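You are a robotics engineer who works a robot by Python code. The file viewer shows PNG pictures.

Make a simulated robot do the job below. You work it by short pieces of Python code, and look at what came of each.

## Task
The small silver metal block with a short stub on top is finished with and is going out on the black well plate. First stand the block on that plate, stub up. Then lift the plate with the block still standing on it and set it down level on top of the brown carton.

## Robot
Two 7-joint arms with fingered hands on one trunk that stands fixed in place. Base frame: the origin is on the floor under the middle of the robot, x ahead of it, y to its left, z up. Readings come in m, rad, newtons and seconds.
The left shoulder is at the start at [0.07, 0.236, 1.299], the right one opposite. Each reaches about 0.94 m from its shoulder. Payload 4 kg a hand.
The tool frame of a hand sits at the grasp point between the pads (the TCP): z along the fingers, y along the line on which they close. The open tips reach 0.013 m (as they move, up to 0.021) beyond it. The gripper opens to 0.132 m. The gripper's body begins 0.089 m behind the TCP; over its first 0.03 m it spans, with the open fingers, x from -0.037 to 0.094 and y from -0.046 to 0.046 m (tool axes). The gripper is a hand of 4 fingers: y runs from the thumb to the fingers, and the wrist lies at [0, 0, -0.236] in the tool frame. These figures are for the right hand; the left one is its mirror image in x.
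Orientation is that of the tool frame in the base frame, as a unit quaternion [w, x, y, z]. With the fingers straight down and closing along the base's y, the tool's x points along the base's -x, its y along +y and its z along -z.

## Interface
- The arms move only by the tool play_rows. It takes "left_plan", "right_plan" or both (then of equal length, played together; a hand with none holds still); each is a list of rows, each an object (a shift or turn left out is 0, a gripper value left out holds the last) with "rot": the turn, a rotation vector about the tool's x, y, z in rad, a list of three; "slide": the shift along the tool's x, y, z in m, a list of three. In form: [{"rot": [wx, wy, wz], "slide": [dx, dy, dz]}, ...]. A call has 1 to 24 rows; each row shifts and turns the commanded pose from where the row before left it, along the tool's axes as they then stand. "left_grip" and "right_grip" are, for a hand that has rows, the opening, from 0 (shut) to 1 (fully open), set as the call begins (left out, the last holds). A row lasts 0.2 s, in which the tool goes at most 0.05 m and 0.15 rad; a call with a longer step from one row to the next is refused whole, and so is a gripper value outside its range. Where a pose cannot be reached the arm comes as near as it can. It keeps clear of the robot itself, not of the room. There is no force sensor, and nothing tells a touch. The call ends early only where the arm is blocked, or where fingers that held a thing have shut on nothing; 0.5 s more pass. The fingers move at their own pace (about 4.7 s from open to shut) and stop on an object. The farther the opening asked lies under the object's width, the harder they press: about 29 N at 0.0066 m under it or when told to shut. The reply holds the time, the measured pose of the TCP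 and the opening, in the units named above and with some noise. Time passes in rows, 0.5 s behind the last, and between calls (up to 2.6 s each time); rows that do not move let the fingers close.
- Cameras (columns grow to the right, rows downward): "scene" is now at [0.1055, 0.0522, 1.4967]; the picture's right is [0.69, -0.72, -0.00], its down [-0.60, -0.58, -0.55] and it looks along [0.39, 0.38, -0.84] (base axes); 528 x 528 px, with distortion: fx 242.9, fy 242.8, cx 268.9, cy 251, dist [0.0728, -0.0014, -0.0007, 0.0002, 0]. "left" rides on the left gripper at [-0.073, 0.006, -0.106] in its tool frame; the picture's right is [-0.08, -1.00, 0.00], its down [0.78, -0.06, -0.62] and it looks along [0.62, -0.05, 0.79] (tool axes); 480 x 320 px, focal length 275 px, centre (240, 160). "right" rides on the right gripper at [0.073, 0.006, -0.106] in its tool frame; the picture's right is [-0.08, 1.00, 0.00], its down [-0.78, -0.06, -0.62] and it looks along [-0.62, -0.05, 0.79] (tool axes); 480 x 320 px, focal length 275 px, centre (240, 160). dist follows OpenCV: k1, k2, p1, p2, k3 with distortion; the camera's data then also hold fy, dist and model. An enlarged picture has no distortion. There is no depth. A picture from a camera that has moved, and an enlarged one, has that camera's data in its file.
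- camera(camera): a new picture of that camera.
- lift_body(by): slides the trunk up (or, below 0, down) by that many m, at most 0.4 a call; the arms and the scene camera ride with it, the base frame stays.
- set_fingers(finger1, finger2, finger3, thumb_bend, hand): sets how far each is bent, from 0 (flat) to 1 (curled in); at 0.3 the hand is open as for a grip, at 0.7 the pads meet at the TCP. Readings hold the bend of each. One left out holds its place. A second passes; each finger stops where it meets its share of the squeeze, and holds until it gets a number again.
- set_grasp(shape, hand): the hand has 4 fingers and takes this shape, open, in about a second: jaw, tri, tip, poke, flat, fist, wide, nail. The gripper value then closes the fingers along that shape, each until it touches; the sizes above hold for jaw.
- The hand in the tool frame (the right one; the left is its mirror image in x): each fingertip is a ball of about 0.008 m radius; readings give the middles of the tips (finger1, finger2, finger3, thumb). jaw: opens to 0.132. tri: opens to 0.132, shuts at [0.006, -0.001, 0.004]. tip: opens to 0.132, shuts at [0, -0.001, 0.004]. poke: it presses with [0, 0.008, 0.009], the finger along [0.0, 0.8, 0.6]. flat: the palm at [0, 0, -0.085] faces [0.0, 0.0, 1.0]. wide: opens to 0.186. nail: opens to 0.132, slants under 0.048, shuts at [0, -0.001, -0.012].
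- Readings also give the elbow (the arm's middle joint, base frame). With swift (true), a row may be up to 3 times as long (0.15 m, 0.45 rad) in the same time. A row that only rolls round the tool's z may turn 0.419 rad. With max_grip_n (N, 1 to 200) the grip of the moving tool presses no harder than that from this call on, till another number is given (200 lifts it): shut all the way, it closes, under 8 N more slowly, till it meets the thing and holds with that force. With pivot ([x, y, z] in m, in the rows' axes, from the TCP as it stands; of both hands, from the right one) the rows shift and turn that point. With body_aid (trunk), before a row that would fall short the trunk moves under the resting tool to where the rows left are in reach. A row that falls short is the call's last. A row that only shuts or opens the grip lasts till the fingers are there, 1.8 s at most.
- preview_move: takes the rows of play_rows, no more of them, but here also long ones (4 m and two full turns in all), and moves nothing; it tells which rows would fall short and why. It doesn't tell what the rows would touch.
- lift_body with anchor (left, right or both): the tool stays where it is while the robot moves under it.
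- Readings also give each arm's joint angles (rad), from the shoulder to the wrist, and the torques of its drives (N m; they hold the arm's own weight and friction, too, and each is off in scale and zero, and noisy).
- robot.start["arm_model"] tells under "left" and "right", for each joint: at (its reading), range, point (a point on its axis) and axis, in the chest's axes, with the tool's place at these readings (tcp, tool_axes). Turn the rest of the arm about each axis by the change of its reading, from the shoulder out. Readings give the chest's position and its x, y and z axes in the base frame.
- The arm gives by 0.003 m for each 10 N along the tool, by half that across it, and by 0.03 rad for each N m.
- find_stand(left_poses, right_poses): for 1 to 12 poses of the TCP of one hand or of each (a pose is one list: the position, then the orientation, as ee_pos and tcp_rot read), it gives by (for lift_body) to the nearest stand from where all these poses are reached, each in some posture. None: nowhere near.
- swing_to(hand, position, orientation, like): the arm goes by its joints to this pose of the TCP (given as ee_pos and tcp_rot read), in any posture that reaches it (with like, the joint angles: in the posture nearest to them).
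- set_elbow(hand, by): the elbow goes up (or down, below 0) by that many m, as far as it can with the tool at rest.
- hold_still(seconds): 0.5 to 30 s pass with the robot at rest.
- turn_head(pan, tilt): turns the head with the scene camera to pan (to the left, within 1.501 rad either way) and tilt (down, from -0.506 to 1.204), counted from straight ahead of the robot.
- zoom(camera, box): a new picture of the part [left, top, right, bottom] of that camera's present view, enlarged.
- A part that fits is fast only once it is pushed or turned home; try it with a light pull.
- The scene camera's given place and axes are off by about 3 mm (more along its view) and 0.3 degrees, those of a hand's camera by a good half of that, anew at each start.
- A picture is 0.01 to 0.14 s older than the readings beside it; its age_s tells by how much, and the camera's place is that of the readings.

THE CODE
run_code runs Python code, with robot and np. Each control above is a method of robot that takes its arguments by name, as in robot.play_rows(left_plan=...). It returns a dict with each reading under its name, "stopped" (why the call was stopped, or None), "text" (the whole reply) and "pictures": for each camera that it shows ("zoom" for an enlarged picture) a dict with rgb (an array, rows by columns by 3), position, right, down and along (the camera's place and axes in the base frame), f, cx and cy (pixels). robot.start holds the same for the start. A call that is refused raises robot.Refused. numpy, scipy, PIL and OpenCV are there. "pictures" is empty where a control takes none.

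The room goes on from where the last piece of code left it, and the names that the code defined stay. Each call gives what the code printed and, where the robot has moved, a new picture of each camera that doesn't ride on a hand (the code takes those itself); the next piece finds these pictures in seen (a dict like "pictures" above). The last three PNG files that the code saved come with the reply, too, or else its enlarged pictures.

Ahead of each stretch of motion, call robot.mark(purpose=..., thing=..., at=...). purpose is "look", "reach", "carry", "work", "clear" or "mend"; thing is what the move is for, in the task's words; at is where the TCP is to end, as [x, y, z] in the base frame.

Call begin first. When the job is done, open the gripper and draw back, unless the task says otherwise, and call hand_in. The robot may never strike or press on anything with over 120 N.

Request:
begin()

```text
The code runs in /workdir/runs/start0.
clock: 0.0
left_ee_pos: [0.4025, 0.4517, 1.0879]
left_tcp_rot: [0.0, 0.0, 1.0, -0.001]
left_opening: 0.1317
left_shape: jaw
left_bend: [0.3, 0.3, 0.3, 0.3]
left_fingertips: [[-0.0228, 0.0742, 0.0048], [-0.0001, 0.0741, 0.0051], [0.0235, 0.0741, 0.0056], [0.0005, -0.0762, 0.0039]]
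left_joint angles: [-0.176, 2.051, 0.166, 2.075, -1.3, 0.391, -2.499]
left_joint torques: [9.25, 13.68, 7.35, -2.68, 0.09, 0.03, -0.1]
left_elbow: [0.1286, 0.5404, 1.454]
right_ee_pos: [0.5553, 0.072, 1.0637]
right_tcp_rot: [-0.001, 0.0, 1.0, -0.001]
right_opening: 0.1317
right_shape: jaw
right_bend: [0.3, 0.3, 0.3, 0.3]
right_fingertips: [[0.023, 0.074, 0.0052], [-0.0006, 0.0741, 0.0052], [-0.0227, 0.0742, 0.0052], [0.0006, -0.0746, 0.0036]]
right_joint angles: [2.075, -0.14, -2.112, 1.3, -1.101, 0.637, 1.456]
right_joint torques: [19.44, 5.52, 4.84, -4.39, -0.04, 0.07, -0.24]
right_elbow: [0.3788, -0.1595, 1.4489]
trunk travel left (down, up): [-0.778, 0.162]
chest position: [0.0031, 0.0028, 1.2984]
chest axes: [[1.0, -0.0004, -0.0032], [0.0004, 1.0, -0.0022], [0.0032, 0.0022, 1.0]]
head pan, tilt: [0.768, 0.986]
at 0 s; pictures: scene
```

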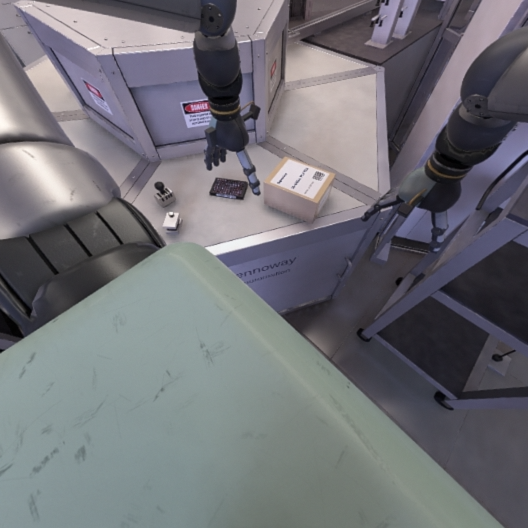

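```python
from PIL import Image
import os
print(robot.start.keys())
print(robot.start['arm_model'])
r=robot.zoom(camera="scene",box=[135,130,345,260])
print(r['text'])
z1=r['pictures']['zoom']
print({k:v for k,v in z1.items() if k!='rgb'}, z1['rgb'].shape)
Image.fromarray(z1['rgb']).save('z1.png')
r=robot.camera(camera="left")
l0=r['pictures']['left']
print({k:v for k,v in l0.items() if k!='rgb'})
Image.fromarray(l0['rgb']).save('l0.png')
r=robot.zoom(camera="scene",box=[140,170,210,240])
z2=r['pictures']['zoom']
Image.fromarray(z2['rgb']).save('z2.png')
```

```text
dict_keys(['stopped', 'text', 'clock', 'left_ee_pos', 'left_tcp_rot', 'left_opening', 'left_shape', 'left_bend', 'left_fingertips', 'left_joint angles', 'left_joint torques', 'left_elbow', 'right_ee_pos', 'right_tcp_rot', 'right_opening', 'right_shape', 'right_bend', 'right_fingertips', 'right_joint angles', 'right_joint torques', 'right_elbow', 'trunk travel left (down, up)', 'chest position', 'chest axes', 'head pan, tilt', 'pictures', 'arm_model'])
{'left': {'at': [-0.17645, 2.05059, 0.16546, 2.07555, -1.30027, 0.39148, -2.49914], 'range': [[-1.15192, 2.96706], [-0.40143, 2.56563], [-2.56563, 2.56563], [0.03491, 2.51327], [-1.46608, 1.46608], [-2.00713, 2.00713], [-3.00197, 3.00197]], 'point': [[0.0659, 0.1595, 0.0008], [0.0659, 0.2327, 0.001], [0.0741, 0.325, 0.0486], [0.1248, 0.5381, 0.1588], [0.3757, 0.4226, 0.1026], [0.3941, 0.4468, 0.0302], [0.3944, 0.447, -0.0248]], 'axis': [[0.0, -1.0, -0.0022], [0.985, 0.0004, -0.1723], [-0.0795, -0.8861, -0.4566], [0.0114, 0.4572, -0.8893], [-0.5517, -0.7389, -0.3869], [-0.8006, 0.5992, -0.0027], [-0.0056, -0.0031, 1.0]], 'slides': [False, False, False, False, False, False, False], 'tcp': [0.3954, 0.4476, -0.2061], 'tool_axes': [[-1.0, 0.0, -0.0056], [0.0, 1.0, 0.0031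], [0.0056, 0.0031, -1.0]]}, 'right': {'at': [2.07485, -0.13928, -2.11115, 1.30079, -1.10183, 0.63705, 1.45613], 'range': [[-1.15192, 2.96706], [-0.40143, 2.56563], [-2.56563, 2.56563], [0.03491, 2.51327], [-1.46608, 1.46608], [-2.00713, 2.00713], [-3.00197, 3.00197]], 'point': [[0.0659, -0.1651, 0.0001], [0.0659, -0.2383, 0.0], [0.1561, -0.2239, 0.0501], [0.3711, -0.1637, 0.1513], [0.5001, 0.0732, 0.0695], [0.5468, 0.068, 0.0067], [0.5471, 0.0682, -0.0483]], 'axis': [[0.0, -1.0, -0.0022], [0.4858, 0.0019, -0.8741], [0.8656, 0.1379, 0.4814], [-0.479, 0.5079, 0.716], [0.7954, -0.0939, 0.5988], [0.1148, 0.9934, 0.0034], [0.0052, 0.0028, -1.0]], 'slides': [False, False, False, False, False, False, False], 'tcp': [0.5481, 0.0687, -0.2297], 'tool_axes': [[-1.0, 0.0004, -0.0052], [0.0004, 1.0, 0.0028], [0.0052, 0.0028, -1.0]]}}
2.55 times; it has an f, cx and cy of its own
{'position': array([0.1055, 0.0522, 1.4967]), 'right': array([ 6.946e-01, -7.194e-01, -7.000e-04]), 'down': array([-0.6016, -0.5803, -0.549 ]), 'along': array([ 0.3946,  0.3817, -0.8358]), 'f': 620.5, 'cx': 335.0, 'cy': 404.1, 'age_s': 0.031} (528, 528, 3)
{'position': array([0.4752, 0.4576, 1.1939]), 'right': array([ 7.620e-02, -9.971e-01,  8.000e-04]), 'down': array([-0.7839, -0.0594,  0.6179]), 'along': array([-0.6161, -0.0477, -0.7862]), 'f': 274.7, 'cx': 240.0, 'cy': 160.0, 'age_s': 0.042}
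at 0 s; pictures: z1.png, l0.png, z2.png
```

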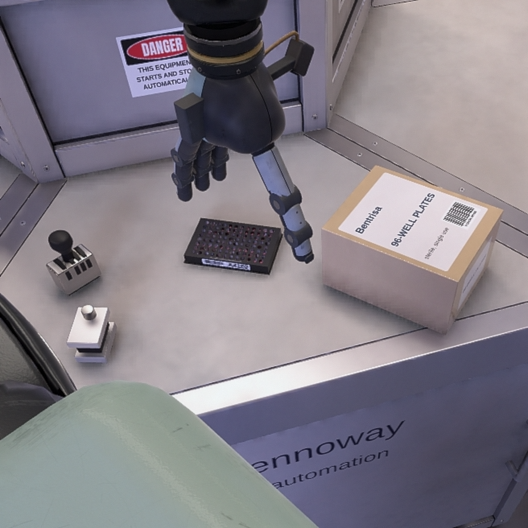

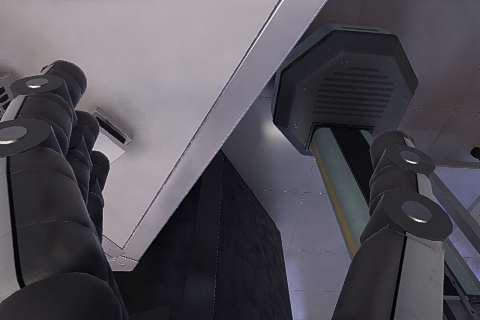

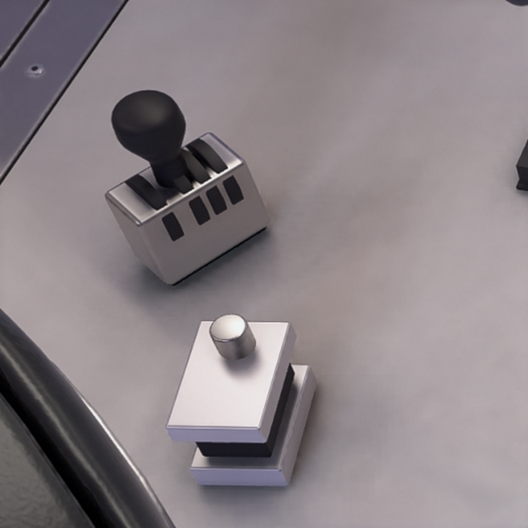

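```python
import cv2
def save(p,n,s=1):
    im=Image.fromarray(p['rgb'])
    if s!=1: im=im.resize((int(im.width*s),int(im.height*s)),Image.LANCZOS)
    im.save(n)
def zoom(c,box,n=None):
    r=robot.zoom(camera=c,box=box); p=r['pictures']['zoom']
    if n: save(p,n)
    return p
def cam(c,n=None,s=1):
    r=robot.camera(camera=c); p=r['pictures'][c]
    if n: save(p,n,s)
    return p
def info(p): print({k:v for k,v in p.items() if k!='rgb'},p['rgb'].shape)
z3=zoom('scene',[200,160,256,216],'z3.png'); info(z3)
r0=cam('right','r0.png',2); info(r0)
zl=zoom('left',[0,50,180,170],'zl.png'); info(zl)
info(robot.start['pictures']['scene'])
```

```text
{'position': array([0.1055, 0.0522, 1.4967]), 'right': array([ 6.946e-01, -7.194e-01, -7.000e-04]), 'down': array([-0.6016, -0.5803, -0.549 ]), 'along': array([ 0.3946,  0.3817, -0.8358]), 'f': 2305.6, 'cx': 649.4, 'cy': 856.4, 'age_s': 0.031} (528, 528, 3)
{'position': array([0.4814, 0.0793, 1.1699]), 'right': array([ 0.0762,  0.9971, -0.0014]), 'down': array([ 0.7858, -0.0591,  0.6156]), 'along': array([ 0.6137, -0.0481, -0.7881]), 'f': 274.7, 'cx': 240.0, 'cy': 160.0, 'age_s': 0.041} (320, 480, 3)
{'position': array([0.4752, 0.4576, 1.1939]), 'right': array([ 7.620e-02, -9.971e-01,  8.000e-04]), 'down': array([-0.7839, -0.0594,  0.6179]), 'along': array([-0.6161, -0.0477, -0.7862]), 'f': 732.5, 'cx': 640.0, 'cy': 293.3, 'age_s': 0.042} (320, 480, 3)
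{'position': array([0.1055, 0.0522, 1.4967]), 'right': array([ 6.946e-01, -7.194e-01, -7.000e-04]), 'down': array([-0.6016, -0.5803, -0.549 ]), 'along': array([ 0.3946,  0.3817, -0.8358]), 'f': 242.9, 'cx': 268.9, 'cy': 251.0, 'fy': 242.8, 'dist': array([ 0.0728, -0.0014, -0.0007,  0.0002,  0.    ]), 'model': 'radial', 'age_s': 0.031} (528, 528, 3)
at 0 s; pictures: z3.png, r0.png, zl.png
```

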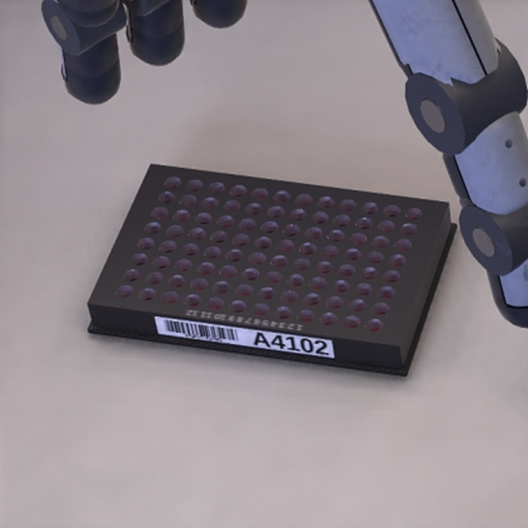

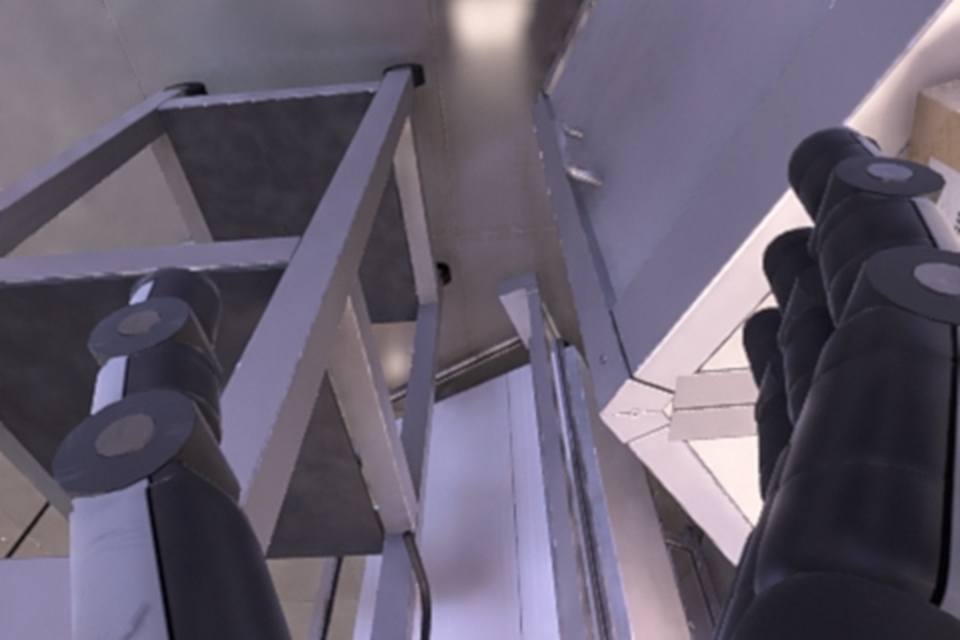

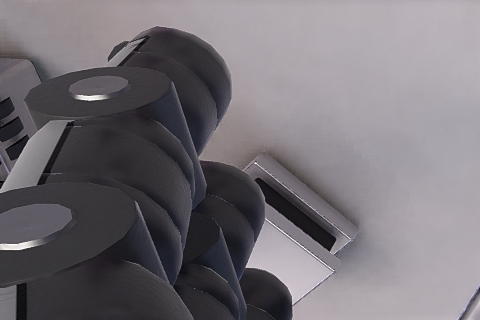

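```python
def ray(p,u,v):
    if 'dist' in p and p.get('dist') is not None:
        K=np.array([[p['f'],0,p['cx']],[0,p.get('fy',p['f']),p['cy']],[0,0,1]])
        x,y=cv2.undistortPoints(np.array([[[u,v]]],float),K,np.array(p['dist'],float))[0,0]
    else:
        x=(u-p['cx'])/p['f']; y=(v-p['cy'])/p['f']
    d=np.array(p['along'])+x*np.array(p['right'])+y*np.array(p['down'])
    return np.array(p['position'],float),d/np.linalg.norm(d)
def onz(p,u,v,z):
    o,d=ray(p,u,v); return o+d*(z-o[2])/d[2]
def tri(*obs):
    A=np.zeros((3,3));b=np.zeros(3);R=[]
    for p,u,v in obs:
        o,d=ray(p,u,v);M=np.eye(3)-np.outer(d,d);A+=M;b+=M@o;R.append((o,M))
    X=np.linalg.solve(A,b)
    return X,[float(np.linalg.norm(M@(X-o))) for o,M in R]
def proj(p,X):
    d=np.array(X)-np.array(p['position']); z=d@p['along']; x=d@p['right']/z; y=d@p['down']/z
    if 'dist' in p and p.get('dist') is not None:
        k1,k2,p1,p2,k3=p['dist']; r2=x*x+y*y; s=1+k1*r2+k2*r2*r2
        x,y=x*s+2*p1*x*y+p2*(r2+2*x*x), y*s+p1*(r2+2*y*y)+2*p2*x*y
    return np.array([p['cx']+p['f']*x,p['cy']+p.get('fy',p['f'])*y])
np.set_printoptions(precision=4,suppress=True)
s0=robot.start['pictures']['scene']
info(z2)
for z in (0.75,0.8,0.85,0.9):
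    P=[onz(z3,*uv,z) for uv in [(151,164),(449,203),(401,347),(88,305)]]
    print(z,[round(np.linalg.norm(P[i]-P[(i+1)%4]),4) for i in range(4)],np.mean(P,0))
print(tri((z2,290,323),(zl,337,268)))
print(tri((z2,309,366),(zl,355,234)))
print(tri((z2,284,472),(zl,257,162)))
zl2=zoom('left',[80,95,150,165],'zl2.png'); info(zl2)
z4=zoom('scene',[154,202,194,242],'z4.png'); info(z4)
z5=zoom('scene',[255,145,345,235],'z5.png'); info(z5)
```

```text
{'position': array([0.1055, 0.0522, 1.4967]), 'right': array([ 0.6946, -0.7194, -0.0007]), 'down': array([-0.6016, -0.5803, -0.549 ]), 'along': array([ 0.3946,  0.3817, -0.8358]), 'f': 1850.8, 'cx': 967.1, 'cy': 609.8, 'age_s': 0.031} (528, 528, 3)
0.75 [np.float64(0.1478), np.float64(0.0975), np.float64(0.148), np.float64(0.0982)] [0.5785 0.7551 0.75  ]
0.8 [np.float64(0.1379), np.float64(0.091), np.float64(0.1381), np.float64(0.0916)] [0.5468 0.7081 0.8   ]
0.85 [np.float64(0.128), np.float64(0.0844), np.float64(0.1282), np.float64(0.085)] [0.5152 0.661  0.85  ]
0.9 [np.float64(0.1181), np.float64(0.0779), np.float64(0.1183), np.float64(0.0785)] [0.4835 0.6139 0.9   ]
(array([0.2782, 0.5787, 0.9469]), [0.009031258931170896, 0.009031258931170755])
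(array([0.2784, 0.5788, 0.9215]), [0.009140444137711565, 0.009140444137711574])
(array([0.2615, 0.6549, 0.8137]), [0.007382394346262597, 0.0073823943462628175])
{'position': array([0.4752, 0.4576, 1.1939]), 'right': array([ 0.0762, -0.9971,  0.0008]), 'down': array([-0.7839, -0.0594,  0.6179]), 'along': array([-0.6161, -0.0477, -0.7862]), 'f': 1255.7, 'cx': 811.4, 'cy': 297.1, 'age_s': 0.042} (320, 480, 3)
{'position': array([0.1055, 0.0522, 1.4967]), 'right': array([ 0.6946, -0.7194, -0.0007]), 'down': array([-0.6016, -0.5803, -0.549 ]), 'along': array([ 0.3946,  0.3817, -0.8358]), 'f': 3233.4, 'cx': 1510.8, 'cy': 645.7, 'age_s': 0.031} (528, 528, 3)
{'position': array([0.1055, 0.0522, 1.4967]), 'right': array([ 0.6946, -0.7194, -0.0007]), 'down': array([-0.6016, -0.5803, -0.549 ]), 'along': array([ 0.3946,  0.3817, -0.8358]), 'f': 1433.9, 'cx': 82.0, 'cy': 619.3, 'age_s': 0.031} (528, 528, 3)
at 0 s; pictures: zl2.png, z4.png, z5.png
```

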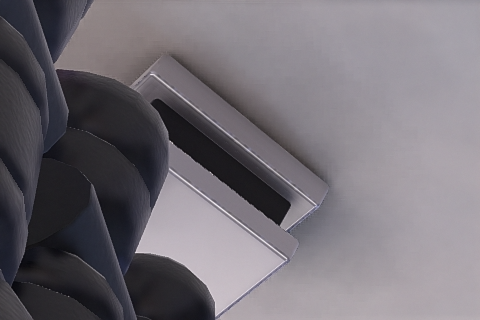

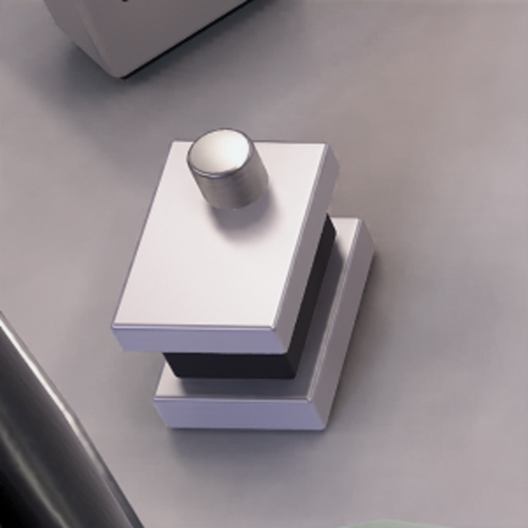

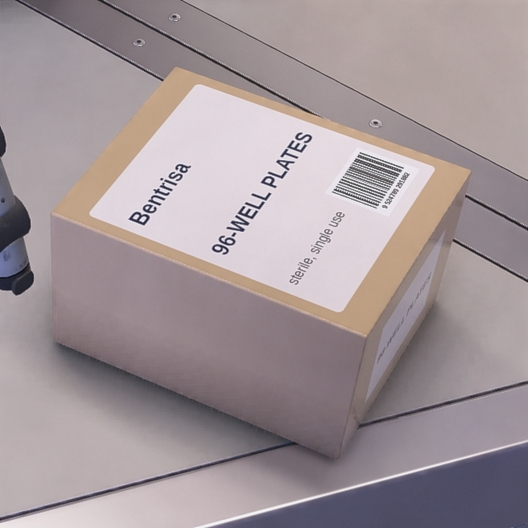

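```python
print('top near right',tri((z4,274,328),(zl2,289,260)))
print('top near right low',tri((z4,286,353),(zl2,298,243)))
print('bot near right up',tri((z4,310,400),(zl2,318,206)))
print('bot near right low',tri((z4,324,429),(zl2,329,188)))
print('bot far right up',tri((z4,360,219),(zl2,154,72)))
print('bot far right low',tri((z4,376,246),(zl2,165,54)))
for zt in (0.88,0.89,0.9):
    P=[onz(z4,*uv,zt) for uv in [(172,141),(328,144),(274,328),(111,326)]]
    print(zt,np.array(P),[round(np.linalg.norm(P[i]-P[(i+1)%4]),4) for i in range(4)],np.mean(P,0))
zr=zoom('right',[270,150,420,290],'zr.png'); info(zr)
z6=zoom('scene',[330,170,410,250],'z6.png'); info(z6)
zr2=zoom('right',[400,20,480,120],'zr2.png'); info(zr2)
```

```text
top near right (array([0.2485, 0.5923, 0.9033]), [0.0014834874579102246, 0.0014834874579104206])
top near right low (array([0.2483, 0.5924, 0.8944]), [0.0012205045708058128, 0.0012205045708057875])
bot near right up (array([0.2485, 0.5925, 0.8757]), [0.0015180777568760096, 0.0015180777568760346])
bot near right low (array([0.2482, 0.5922, 0.8649]), [0.0012854627392470794, 0.0012854627392473522])
bot far right up (array([0.2906, 0.632 , 0.8747]), [0.001846955339537987, 0.0018469553395380086])
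bot far right low (array([0.2912, 0.6324, 0.8642]), [0.001140167043115002, 0.0011401670431149457])
0.88 [[0.2707 0.6856 0.88  ]
 [0.2977 0.6562 0.88  ]
 [0.2539 0.6155 0.88  ]
 [0.2266 0.6447 0.88  ]] [np.float64(0.0399), np.float64(0.0598), np.float64(0.0399), np.float64(0.0602)] [0.2622 0.6505 0.88  ]
0.89 [[0.2681 0.6754 0.89  ]
 [0.2946 0.6464 0.89  ]
 [0.2514 0.6064 0.89  ]
 [0.2246 0.6351 0.89  ]] [np.float64(0.0393), np.float64(0.0589), np.float64(0.0393), np.float64(0.0592)] [0.2597 0.6408 0.89  ]
0.9 [[0.2654 0.6651 0.9   ]
 [0.2915 0.6366 0.9   ]
 [0.249  0.5972 0.9   ]
 [0.2227 0.6255 0.9   ]] [np.float64(0.0386), np.float64(0.0579), np.float64(0.0386), np.float64(0.0583)] [0.2571 0.6311 0.9   ]
{'position': array([0.4814, 0.0793, 1.1699]), 'right': array([ 0.0762,  0.9971, -0.0014]), 'down': array([ 0.7858, -0.0591,  0.6156]), 'along': array([ 0.6137, -0.0481, -0.7881]), 'f': 627.8, 'cx': 0.0, 'cy': 22.9, 'age_s': 0.041} (320, 480, 3)
{'position': array([0.1055, 0.0522, 1.4967]), 'right': array([ 0.6946, -0.7194, -0.0007]), 'down': array([-0.6016, -0.5803, -0.549 ]), 'along': array([ 0.3946,  0.3817, -0.8358]), 'f': 1623.1, 'cx': -397.9, 'cy': 534.3, 'age_s': 0.031} (528, 528, 3)
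{'position': array([0.4814, 0.0793, 1.1699]), 'right': array([ 0.0762,  0.9971, -0.0014]), 'down': array([ 0.7858, -0.0591,  0.6156]), 'along': array([ 0.6137, -0.0481, -0.7881]), 'f': 879.0, 'cx': -288.0, 'cy': 448.0, 'age_s': 0.041} (320, 480, 3)
at 0 s; pictures: zr.png, z6.png, zr2.png
```

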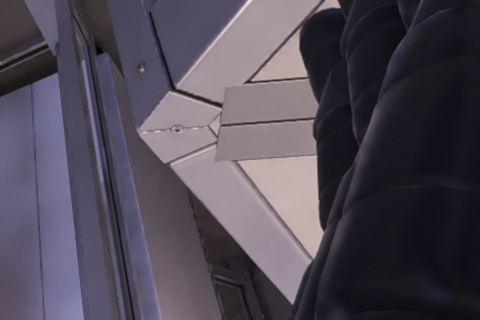

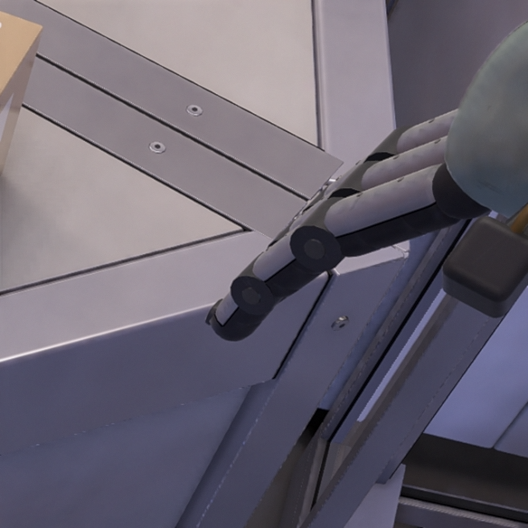

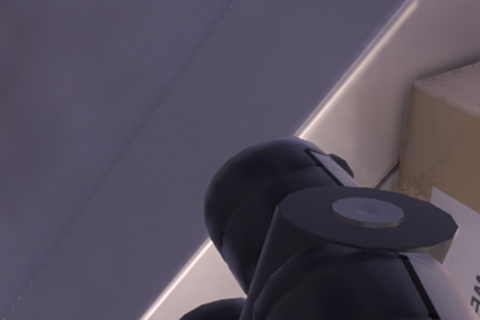

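```python
print('strip corner',tri((z6,344,164),(zr,216,160)))
print('strip corner2',tri((z6,318,147),(zr,216,160)))
print('table corner',tri((z6,408,252),(zr,138,130)))
ZT=0.864
for z in (0.86,0.864,0.868):
    P=np.array([onz(z3,*uv,z) for uv in [(88,332),(407,377),(457,228)]]); print(P,np.linalg.norm(P[0]-P[1]),np.linalg.norm(P[1]-P[2]))
for z in (0.876,0.878,0.88,0.882):
    P=np.array([onz(z3,*uv,z) for uv in [(151,164),(449,203),(401,347),(88,305)]]);print(z,P,[round(np.linalg.norm(P[i]-P[(i+1)%4]),4) for i in range(4)],P.mean(0))
print('carton')
B=np.array([onz(z5,*uv,ZT) for uv in [(54,342),(339,461)]]);print(B)
for z in (0.95,0.96,0.97,0.98):
    P=np.array([onz(z5,*uv,z) for uv in [(176,67),(471,170),(366,336),(51,212)]]);print(z,P,[round(np.linalg.norm(P[i]-P[(i+1)%4]),4) for i in range(4)],P.mean(0))
print(tri((z5,366,336),(zr2,470,116)),tri((z5,339,461),(zr2,412,83)))
z7=zoom('scene',[100,0,330,230],'z7.png')
save(s0,'s0.png',2)
```

```text
strip corner (array([0.9036, 0.2262, 0.8291]), [0.0003359398541103946, 0.0003359398541103718])
strip corner2 (array([1.0595, 0.2808, 0.7021]), [0.0014691891740124278, 0.0014691891740125419])
table corner (array([0.9405, 0.1761, 0.7618]), [0.0017293164546459334, 0.0017293164546459514])
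[[0.43   0.6693 0.86  ]
 [0.4996 0.5622 0.86  ]
 [0.5701 0.6089 0.86  ]] 0.12768858550945825 0.08449727040347665
[[0.428  0.6654 0.864 ]
 [0.4971 0.559  0.864 ]
 [0.5671 0.6054 0.864 ]] 0.12688639555808748 0.08396642529335577
[[0.426  0.6615 0.868 ]
 [0.4947 0.5558 0.868 ]
 [0.5642 0.6019 0.868 ]] 0.12608420560671654 0.08343558018323503
0.876 [[0.4989 0.7106 0.876 ]
 [0.5661 0.6077 0.876 ]
 [0.4988 0.5626 0.876 ]
 [0.431  0.6653 0.876 ]] [np.float64(0.1229), np.float64(0.081), np.float64(0.1231), np.float64(0.0816)] [0.4987 0.6365 0.876 ]
0.878 [[0.4976 0.7084 0.878 ]
 [0.5646 0.6059 0.878 ]
 [0.4975 0.5609 0.878 ]
 [0.4299 0.6633 0.878 ]] [np.float64(0.1225), np.float64(0.0808), np.float64(0.1227), np.float64(0.0814)] [0.4974 0.6346 0.878 ]
0.88 [[0.4963 0.7063 0.88  ]
 [0.5631 0.6041 0.88  ]
 [0.4963 0.5593 0.88  ]
 [0.4289 0.6613 0.88  ]] [np.float64(0.1221), np.float64(0.0805), np.float64(0.1223), np.float64(0.0811)] [0.4962 0.6327 0.88  ]
0.882 [[0.4951 0.7042 0.882 ]
 [0.5616 0.6023 0.882 ]
 [0.495  0.5576 0.882 ]
 [0.4278 0.6593 0.882 ]] [np.float64(0.1217), np.float64(0.0802), np.float64(0.1219), np.float64(0.0808)] [0.4949 0.6309 0.882 ]
carton
[[0.5368 0.4927 0.864 ]
 [0.5833 0.3107 0.864 ]]
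0.95 [[0.6938 0.5408 0.95  ]
 [0.7408 0.3555 0.95  ]
 [0.5948 0.3181 0.95  ]
 [0.5482 0.5042 0.95  ]] [np.float64(0.1912), np.float64(0.1507), np.float64(0.1918), np.float64(0.1501)] [0.6444 0.4297 0.95  ]
0.96 [[0.683  0.5319 0.96  ]
 [0.7292 0.35   0.96  ]
 [0.5858 0.3133 0.96  ]
 [0.5401 0.4959 0.96  ]] [np.float64(0.1877), np.float64(0.148), np.float64(0.1883), np.float64(0.1474)] [0.6345 0.4228 0.96  ]
0.97 [[0.6722 0.5229 0.97  ]
 [0.7175 0.3444 0.97  ]
 [0.5769 0.3084 0.97  ]
 [0.532  0.4877 0.97  ]] [np.float64(0.1842), np.float64(0.1452), np.float64(0.1848), np.float64(0.1446)] [0.6247 0.4159 0.97  ]
0.98 [[0.6615 0.514  0.98  ]
 [0.7059 0.3389 0.98  ]
 [0.5679 0.3035 0.98  ]
 [0.5239 0.4794 0.98  ]] [np.float64(0.1807), np.float64(0.1425), np.float64(0.1813), np.float64(0.1419)] [0.6148 0.409  0.98  ]
(array([0.5871, 0.3036, 0.9309]), [0.024922867963159505, 0.024922867963159533]) (array([0.5869, 0.312 , 0.8569]), [0.0018187605545040314, 0.0018187605545041652])
at 0 s; pictures: z7.png, s0.png
```

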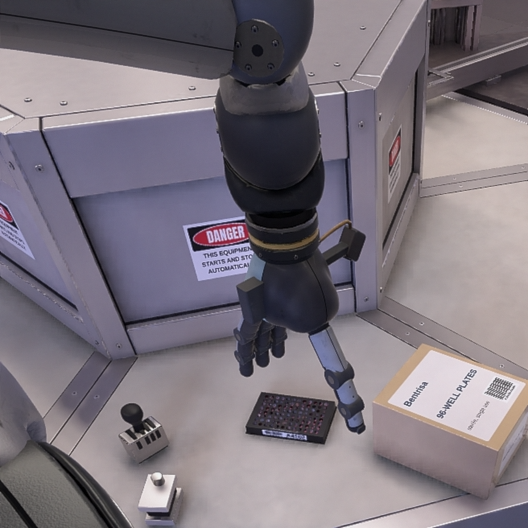

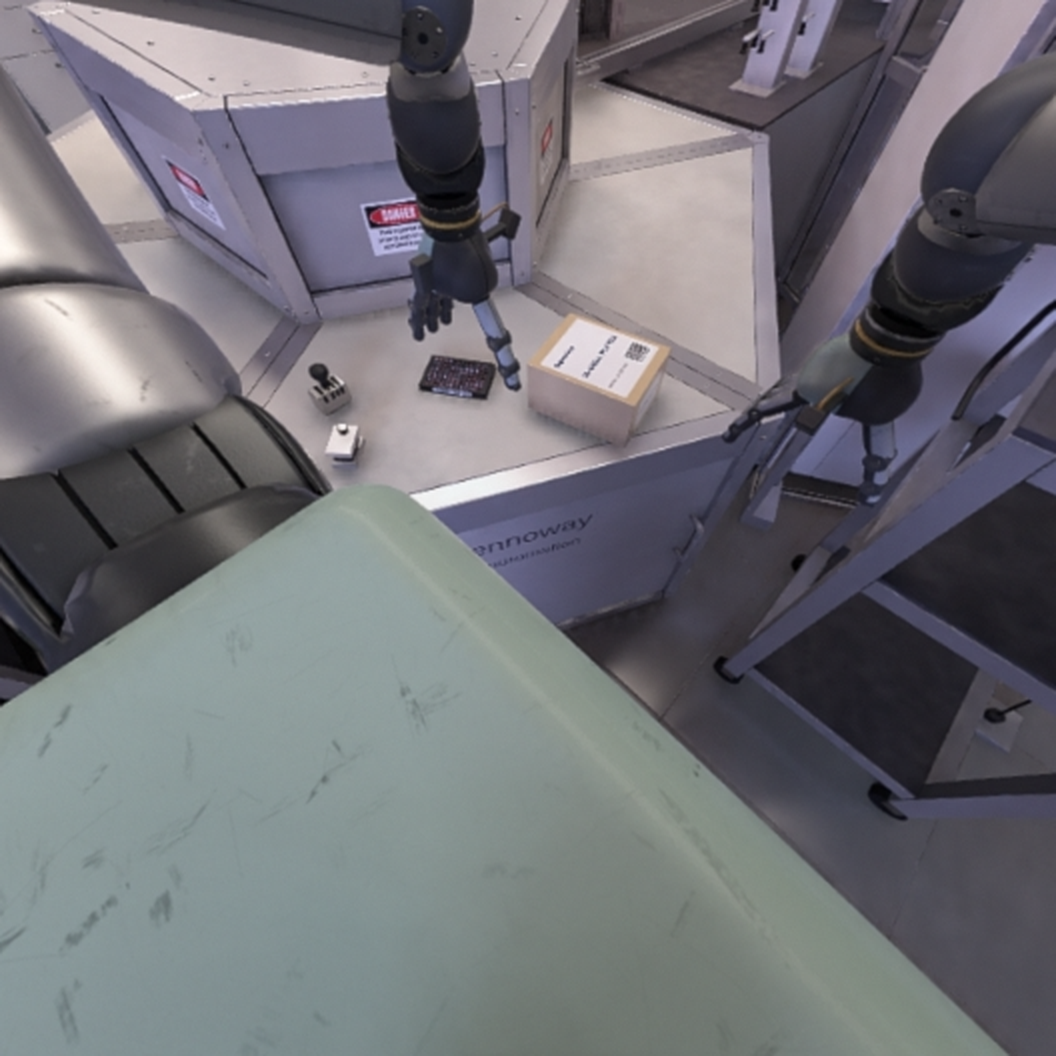

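```python
from scipy.spatial.transform import Rotation as Rot
ZT=0.861
print('stamp base',[onz(z2,*uv,ZT) for uv in [(172,286),(268,229),(125,243)]])
print('tower base',[onz(s0,u/2,v/2,ZT) for u,v in [(315,320),(520,287),(180,235),(570,180)]])
for z in (1.1,1.2,1.25): print('tower top',z,[onz(s0,u/2,v/2,z) for u,v in [(225,108),(528,78)]])
print('table edge',[onz(s0,u/2,v/2,ZT) for u,v in [(432,508),(720,432)]])
def Rq(q): return Rot.from_quat([q[1],q[2],q[3],q[0]])
def qof(R): x,y,z,w=R.as_quat(); return [w,x,y,z]
R0=Rot.from_matrix(np.diag([-1.,1,-1]))
def Ryaw(deg): return Rot.from_euler('z',deg,degrees=True)*R0
def rows_from(p0,Ra,poses):
    rows=[];p=np.array(p0,float);R=Ra
    for q,Q in poses:
        rows.append({'slide':[float(a) for a in R.inv().apply(np.array(q)-p)],'rot':[float(a) for a in (R.inv()*Q).as_rotvec()]})
        p=np.array(q,float);R=Q
    return rows
st=robot.start
p0=np.array(st['left_ee_pos']);Ra=Rq(st['left_tcp_rot'])
way=[([0.257,0.631,0.97],Ryaw(43)),([0.257,0.631,0.89],Ryaw(43)),([0.257,0.631,0.96],Ryaw(43)),([0.499,0.637,0.95],Ryaw(123.3)),([0.499,0.637,0.882],Ryaw(123.3)),([0.499,0.637,1.02],Ryaw(123.3)),([0.634,0.423,1.02],Ryaw(104.2)),([0.634,0.423,0.98],Ryaw(104.2)),([0.634,0.423,1.1],Ryaw(104.2))]
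r=robot.preview_move(left_plan=rows_from(p0,Ra,way)); print(r['text']); print(r.keys())
```

```text
stamp base [array([0.2787, 0.7333, 0.861 ]), array([0.3307, 0.7321, 0.861 ]), array([0.2785, 0.7731, 0.861 ])]
tower base [array([0.4095, 0.9695, 0.861 ]), array([0.7793, 0.7568, 0.861 ]), array([0.3633, 1.4247, 0.861 ]), array([1.1927, 0.9849, 0.861 ])]
tower top 1.1 [array([0.5152, 1.2424, 1.1   ]), array([1.0255, 0.9687, 1.1   ])]
tower top 1.2 [array([0.4119, 0.9424, 1.2   ]), array([0.7935, 0.7377, 1.2   ])]
tower top 1.25 [array([0.3603, 0.7924, 1.25  ]), array([0.6776, 0.6222, 1.25  ])]
table edge [array([0.2839, 0.4527, 0.861 ]), array([0.7243, 0.218 , 0.861 ])]
every row is in reach
left fingertips at the last pose, as now bent (base frame): [[0.555, 0.427, 1.096], [0.561, 0.404, 1.096], [0.566, 0.382, 1.096], [0.706, 0.441, 1.097]]
dict_keys(['stopped', 'text', 'every row is in reach', 'left fingertips at the last pose, as now bent (base frame)', 'pictures'])
at 0 s; pictures: scene
```

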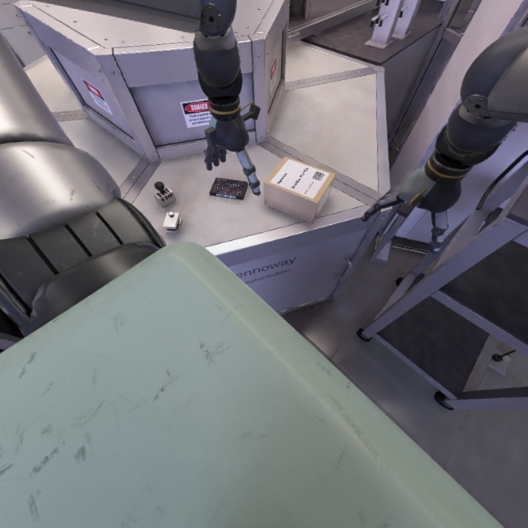

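```python
from math import comb
CMD={'p':p0.copy(),'R':Ra}
LOG=[]
def bez(P,t):
    n=len(P)-1
    return sum(comb(n,i)*(1-t)**(n-i)*t**i*np.array(P[i],float) for i in range(n+1))
def ease(t): return t*t*(3-2*t)
def path(ctrl,Rend,n,rspan=(0,1),ez=ease):
    P=[CMD['p']]+[np.array(c,float) for c in ctrl]
    ts=np.linspace(0,1,400);pts=np.array([bez(P,t) for t in ts])
    s=np.r_[0,np.cumsum(np.linalg.norm(np.diff(pts,axis=0),axis=1))]; s=s/s[-1] if s[-1]>1e-9 else ts
    rv=(CMD['R'].inv()*Rend).as_rotvec(); out=[]
    for k in range(1,n+1):
        a=ez(k/n); t=np.interp(a,s,ts)
        b=ease(float(np.clip((k/n-rspan[0])/(rspan[1]-rspan[0]),0,1)))
        out.append((bez(P,t),CMD['R']*Rot.from_rotvec(rv*b)))
    return out
def show(r):
    R=Rq(r['left_tcp_rot']);p=np.array(r['left_ee_pos'])
    print('t',r['clock'],'stopped',r['stopped'],'pos',p,'err',p-CMD['p'],'rot err',(R*CMD['R'].inv()).as_rotvec())
    print('open',r['left_opening'],'bend',r['left_bend'],'\ntips tool',r['left_fingertips'],'\ntips base',p+R.apply(r['left_fingertips']))
    print('q',r['left_joint angles'],'tau',r['left_joint torques'],'elbow',r['left_elbow'],'chest',r['chest position'])
def play(poses,**kw):
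    rows=rows_from(CMD['p'],CMD['R'],poses)
    r=robot.play_rows(left_plan=rows,**kw)
    CMD['p']=np.array(poses[-1][0]);CMD['R']=poses[-1][1]
    LOG.append(r);show(r);return r
tgt=[0.257,0.631,0.955]
robot.mark(purpose='reach',thing='small silver metal block',at=tgt)
r=play(path([[0.27,0.615,1.06],tgt],Ryaw(43),13),left_grip=0.55)
print(r['text'])
l1=cam('left','l1.png',2);info(l1)
z8=zoom('scene',[130,165,220,255],'z8.png')
```

```text
t 3.1 stopped None pos [0.2552 0.6319 0.9549] err [-0.0018  0.0009 -0.0001] rot err [0.0015 0.007  0.0031]
open 0.0728 bend [0.48, 0.48, 0.48, 0.48] 
tips tool [[-0.0232, 0.0435, 0.0059], [-0.0002, 0.0441, 0.0061], [0.0231, 0.0438, 0.0065], [0.0002, -0.0462, 0.0042]] 
tips base [[0.2423 0.6795 0.9492]
 [0.2251 0.6642 0.9491]
 [0.2083 0.648  0.9488]
 [0.2866 0.5981 0.9504]]
q [0.414, 2.059, -1.038, 1.911, -0.899, 0.241, -2.309] tau [3.42, 16.9, 6.99, -1.7, 0.03, -0.1, 0.03] elbow [0.0321, 0.5529, 1.433] chest [0.0035, 0.0045, 1.2983]
clock: 3.1
left_ee_pos: [0.2552, 0.6319, 0.9549]
left_tcp_rot: [-0.003, -0.368, 0.93, 0.002]
left_opening: 0.0728
left_shape: jaw
left_bend: [0.48, 0.48, 0.48, 0.48]
left_fingertips: [[-0.0232, 0.0435, 0.0059], [-0.0002, 0.0441, 0.0061], [0.0231, 0.0438, 0.0065], [0.0002, -0.0462, 0.0042]]
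left_joint angles: [0.414, 2.059, -1.038, 1.911, -0.899, 0.241, -2.309]
left_joint torques: [3.42, 16.9, 6.99, -1.7, 0.03, -0.1, 0.03]
left_elbow: [0.0321, 0.5529, 1.433]
right_ee_pos: [0.5551, 0.0717, 1.0639]
right_tcp_rot: [-0.001, 0.0, 1.0, -0.001]
right_opening: 0.1317
right_shape: jaw
right_bend: [0.3, 0.3, 0.3, 0.3]
right_fingertips: [[0.023, 0.074, 0.0052], [-0.0006, 0.0741, 0.0052], [-0.0227, 0.0742, 0.0052], [0.0006, -0.0746, 0.0036]]
right_joint angles: [2.073, -0.138, -2.114, 1.299, -1.103, 0.639, 1.454]
right_joint torques: [19.28, 5.84, 5.33, -4.16, -0.02, 0.23, -0.31]
right_elbow: [0.3788, -0.1595, 1.4489]
left joints allow a turn about the tool's z of: [0.698, -5.411]
trunk travel left (down, up): [-0.778, 0.162]
chest position: [0.0035, 0.0045, 1.2983]
chest axes: [[1.0, 0.0, -0.0026], [0.0, 1.0, -0.0025], [0.0026, 0.0025, 1.0]]
head pan, tilt: [0.768, 0.986]
{'position': array([0.3041, 0.6862, 1.0602]), 'right': array([ 0.7386, -0.6742, -0.0049]), 'down': array([-0.5274, -0.5823,  0.6187]), 'along': array([-0.42  , -0.4544, -0.7857]), 'f': 274.7, 'cx': 240.0, 'cy': 160.0, 'age_s': 0.05} (320, 480, 3)
at 3 s; pictures: scene, l1.png, z8.png
```

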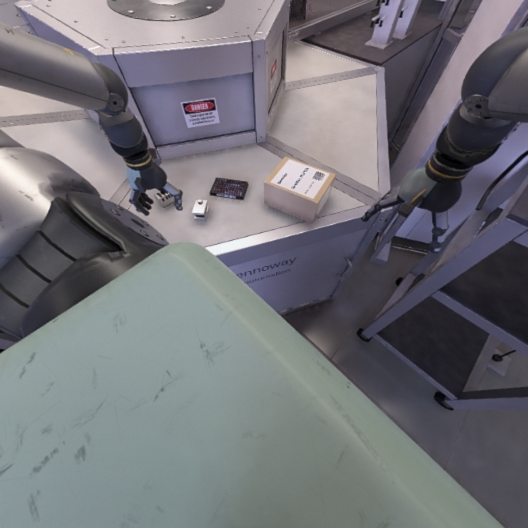

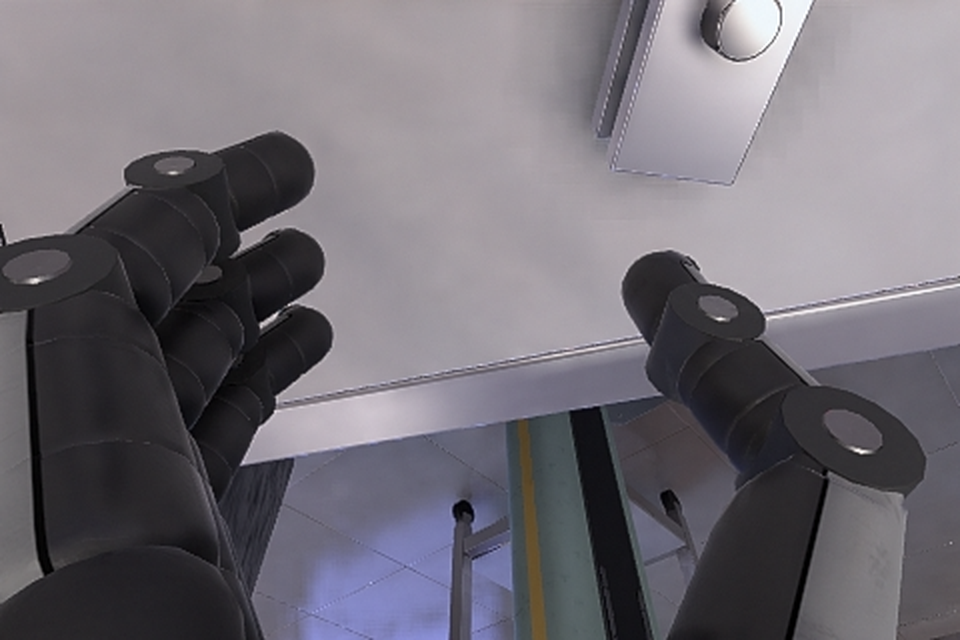

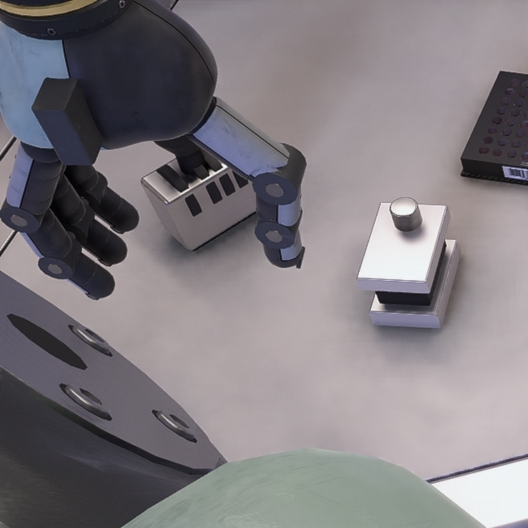

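```python
z9=zoom('scene',[180,189,220,229],'z9.png');info(z9)
zl3=zoom('left',[270,0,435,110],'zl3.png');info(zl3)
z10=zoom('scene',[200,160,256,216],'z10.png');info(z10)
```

```text
{'position': array([0.1047, 0.0528, 1.4968]), 'right': array([ 0.6949, -0.7191,  0.    ]), 'down': array([-0.6011, -0.5807, -0.5491]), 'along': array([ 0.3948,  0.3815, -0.8358]), 'f': 3220.5, 'cx': 1169.1, 'cy': 816.0, 'age_s': 0.039} (528, 528, 3)
{'position': array([0.3042, 0.6863, 1.0601]), 'right': array([ 0.7385, -0.6743, -0.005 ]), 'down': array([-0.5274, -0.5822,  0.6188]), 'along': array([-0.4201, -0.4543, -0.7856]), 'f': 799.1, 'cx': -87.3, 'cy': 465.5, 'age_s': 0.051} (320, 480, 3)
{'position': array([0.1047, 0.0528, 1.4968]), 'right': array([ 0.6949, -0.7191,  0.    ]), 'down': array([-0.6011, -0.5807, -0.5491]), 'along': array([ 0.3948,  0.3815, -0.8358]), 'f': 2305.6, 'cx': 649.4, 'cy': 856.4, 'age_s': 0.039} (528, 528, 3)
at 3 s; pictures: z9.png, zl3.png, z10.png
```

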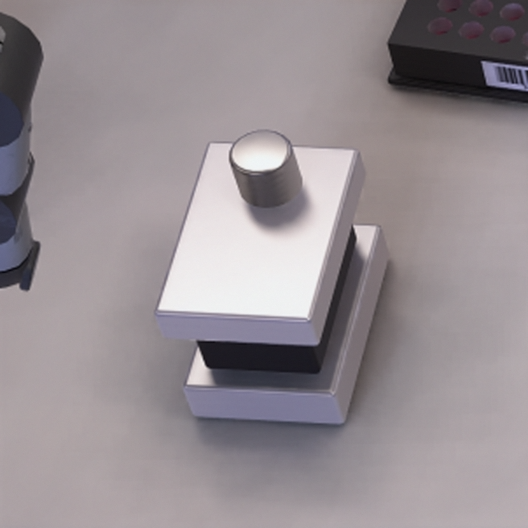

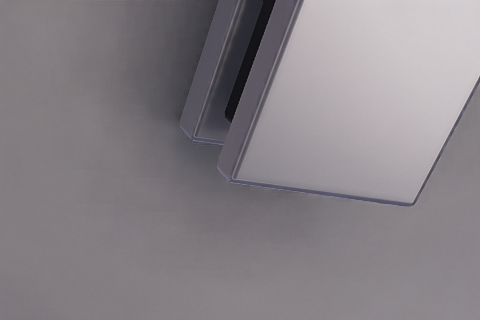

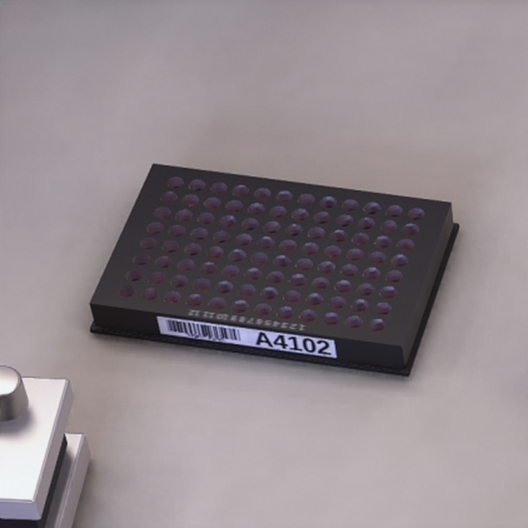

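```python
print('l1',[onz(l1,u/2,v/2,0.9) for u,v in [(615,170),(734,184)]])
print('z8',[onz(z8,u,v,0.9) for u,v in [(358,276),(424,280)]])
print('zl3',[onz(zl3,u,v,0.9) for u,v in [(231,181),(414,205)]])
P=np.array([onz(z9,*uv,0.9) for uv in [(209,142),(359,150),(309,318),(155,313)]]);print(P,P.mean(0),[round(np.linalg.norm(P[i]-P[(i+1)%4]),4) for i in range(4)])
print(tri((z9,155,313),(zl3,231,181)),tri((z9,309,318),(zl3,414,205)))
d=(P[0]-P[3])+(P[1]-P[2]);print(np.degrees(np.arctan2(d[1],d[0])))
l2=cam('left','l2.png',2)
z11=zoom('scene',[180,189,220,229],'z11.png')
```

```text
l1 [array([0.2883, 0.6089, 0.9   ]), array([0.313 , 0.5803, 0.9   ])]
z8 [array([0.3213, 0.6098, 0.9   ]), array([0.3448, 0.5812, 0.9   ])]
zl3 [array([0.314 , 0.6044, 0.9   ]), array([0.339 , 0.5752, 0.9   ])]
[[0.3642 0.6467 0.9   ]
 [0.3892 0.6167 0.9   ]
 [0.3449 0.58   0.9   ]
 [0.3194 0.6087 0.9   ]] [0.3544 0.613  0.9   ] [np.float64(0.0391), np.float64(0.0576), np.float64(0.0383), np.float64(0.0587)]
(array([0.3159, 0.6056, 0.9035]), [0.002184552493116037, 0.0021845524931160217]) (array([0.3408, 0.5767, 0.9033]), [0.0025307026640985124, 0.0025307026640985116])
39.990794990343794
at 3 s; pictures: l2.png, z11.png
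```

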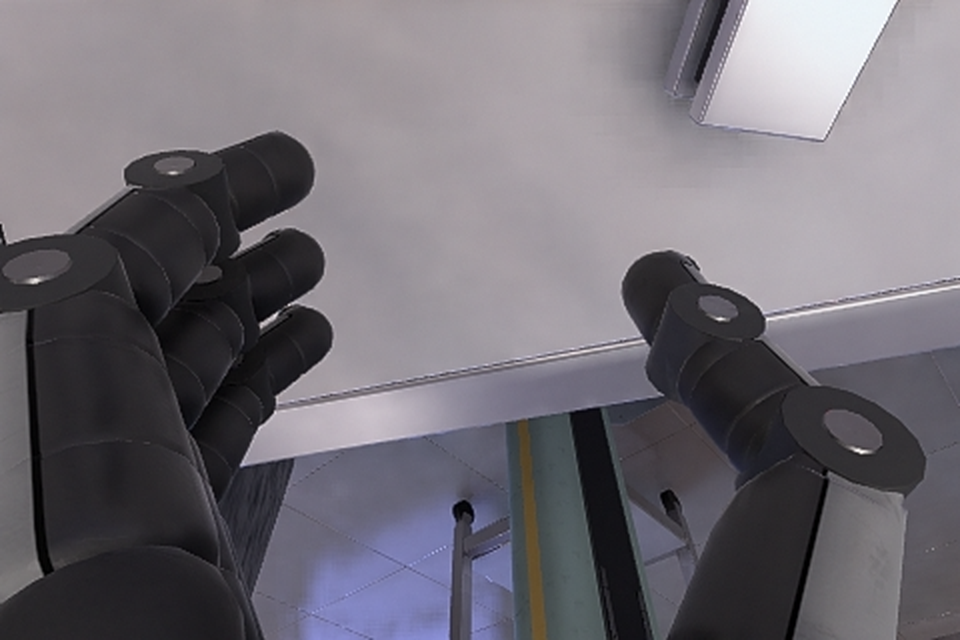

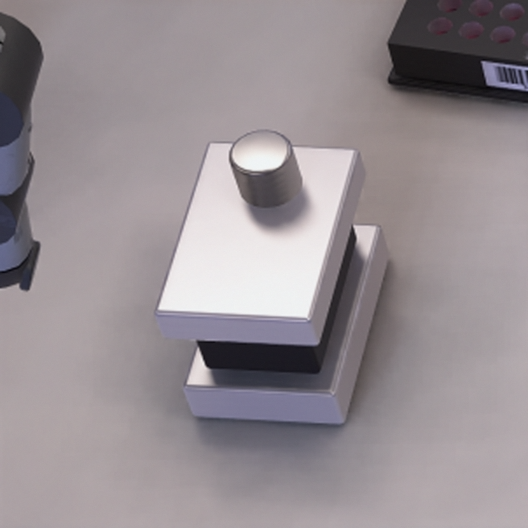

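```python
P=np.array([onz(z4,*uv,0.875) for uv in [(176,377),(294,378),(336,232)]]);print('rubber',np.linalg.norm(P[0]-P[1]),np.linalg.norm(P[1]-P[2]))
tgt=[0.350,0.6095,0.938]
robot.mark(purpose='reach',thing='small silver metal block',at=tgt)
r=play(path([[0.34,0.612,0.957],tgt],Ryaw(40),7))
l3=cam('left','l3.png',2);info(l3)
z12=zoom('scene',[155,160,245,250],'z12.png')
```

```text
rubber 0.028798646356105233 0.04642158800865614
t 5.8 stopped None pos [0.3494 0.609  0.9381] err [-0.0006 -0.0005  0.0001] rot err [ 0.0038  0.0014 -0.0021]
open 0.0729 bend [0.48, 0.48, 0.48, 0.48] 
tips tool [[-0.0232, 0.0435, 0.0059], [-0.0002, 0.0441, 0.0061], [0.0231, 0.0438, 0.0065], [0.0002, -0.0462, 0.0042]] 
tips base [[0.3393 0.6573 0.9324]
 [0.3213 0.643  0.9322]
 [0.3036 0.6278 0.9317]
 [0.3789 0.5734 0.9337]]
q [0.251, 1.773, -0.614, 1.744, -1.183, 0.126, -2.332] tau [7.69, 19.45, 8.74, -0.82, 0.0, 0.04, -0.04] elbow [0.0805, 0.5775, 1.3552] chest [0.004, 0.0045, 1.2983]
{'position': array([0.4019, 0.6604, 1.0437]), 'right': array([ 0.7   , -0.7141, -0.0037]), 'down': array([-0.5613, -0.5534,  0.6154]), 'along': array([-0.4415, -0.4287, -0.7882]), 'f': 274.7, 'cx': 240.0, 'cy': 160.0, 'age_s': 0.023} (320, 480, 3)
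at 6 s; pictures: scene, l3.png, z12.png
```

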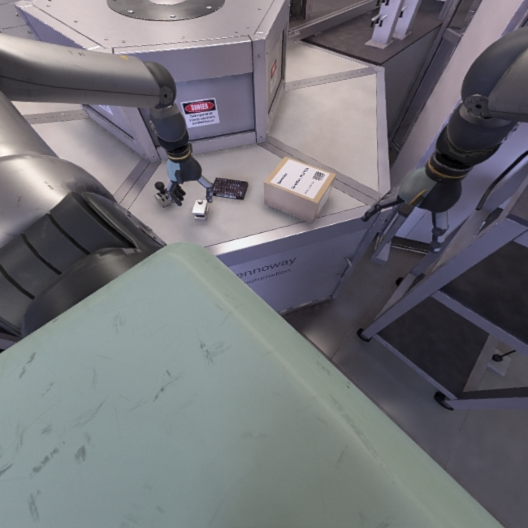

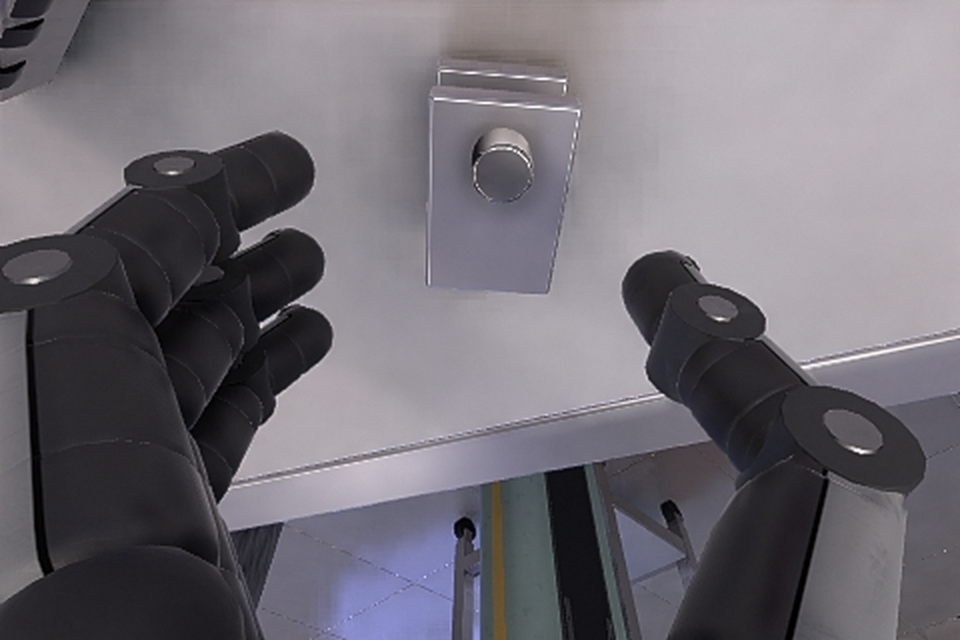

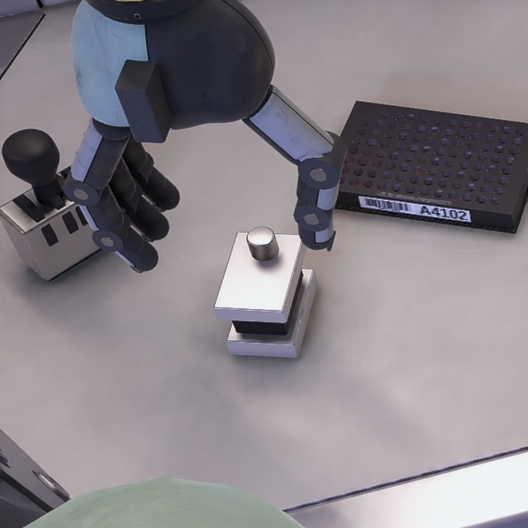

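```python
print(tri((l3,427/2,287/2),(zl3,231,181)),tri((l3,549/2,293/2),(zl3,414,205)))
print(tri((l3,431/2,97/2),(z9,209,142)),tri((l3,581/2,110/2),(z9,359,150)))
for z in (0.9,0.902,0.904):
    P=np.array([onz(l3,u/2,v/2,z) for u,v in [(430,97),(581,110),(549,293),(427,287)]]);print(z,P.mean(0),[round(np.linalg.norm(P[i]-P[(i+1)%4]),4) for i in range(4)])
d=(P[0]-P[3])+(P[1]-P[2]);print(np.degrees(np.arctan2(d[1],d[0])))
print('stub top',tri((l3,503/2,174/2),(z9,261,152)))
```

```text
(array([0.3145, 0.6003, 0.8921]), [1.1213521607164756e-05, 1.121352160746363e-05]) (array([0.341 , 0.5687, 0.8907]), [3.455934739512041e-05, 3.455934739505102e-05])
(array([0.3635, 0.6421, 0.9038]), [0.0012825112188241047, 0.0012825112188239822]) (array([0.388 , 0.613 , 0.9037]), [0.0005635838931598207, 0.0005635838931599012])
0.9 [0.3538 0.6076 0.9   ] [np.float64(0.0385), np.float64(0.0572), np.float64(0.0389), np.float64(0.0582)]
0.902 [0.3545 0.6083 0.902 ] [np.float64(0.038), np.float64(0.0564), np.float64(0.0384), np.float64(0.0574)]
0.904 [0.3552 0.6091 0.904 ] [np.float64(0.0375), np.float64(0.0556), np.float64(0.0378), np.float64(0.0566)]
40.47443804278359
stub top (array([0.3654, 0.6188, 0.9152]), [0.0010844182499310756, 0.0010844182499310652])
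at 6 s; pictures: none, as the robot has not moved
```

```python
z13=zoom('scene',[180,189,220,229],'z13.png');info(z13)
zl4=zoom('left',[150,20,360,160]);save(zl4,'zl4.png',2);info(zl4)
```

```text
{'position': array([0.105 , 0.0528, 1.4968]), 'right': array([ 0.6948, -0.7192, -0.0002]), 'down': array([-0.6012, -0.5807, -0.549 ]), 'along': array([ 0.3947,  0.3816, -0.8359]), 'f': 3220.5, 'cx': 1169.1, 'cy': 816.0, 'age_s': 0.045} (528, 528, 3)
{'position': array([0.4019, 0.6604, 1.0437]), 'right': array([ 0.7   , -0.7141, -0.0037]), 'down': array([-0.5613, -0.5534,  0.6154]), 'along': array([-0.4415, -0.4287, -0.7882]), 'f': 627.8, 'cx': 205.7, 'cy': 320.0, 'age_s': 0.023} (320, 480, 3)
at 6 s; pictures: z13.png, zl4.png
```

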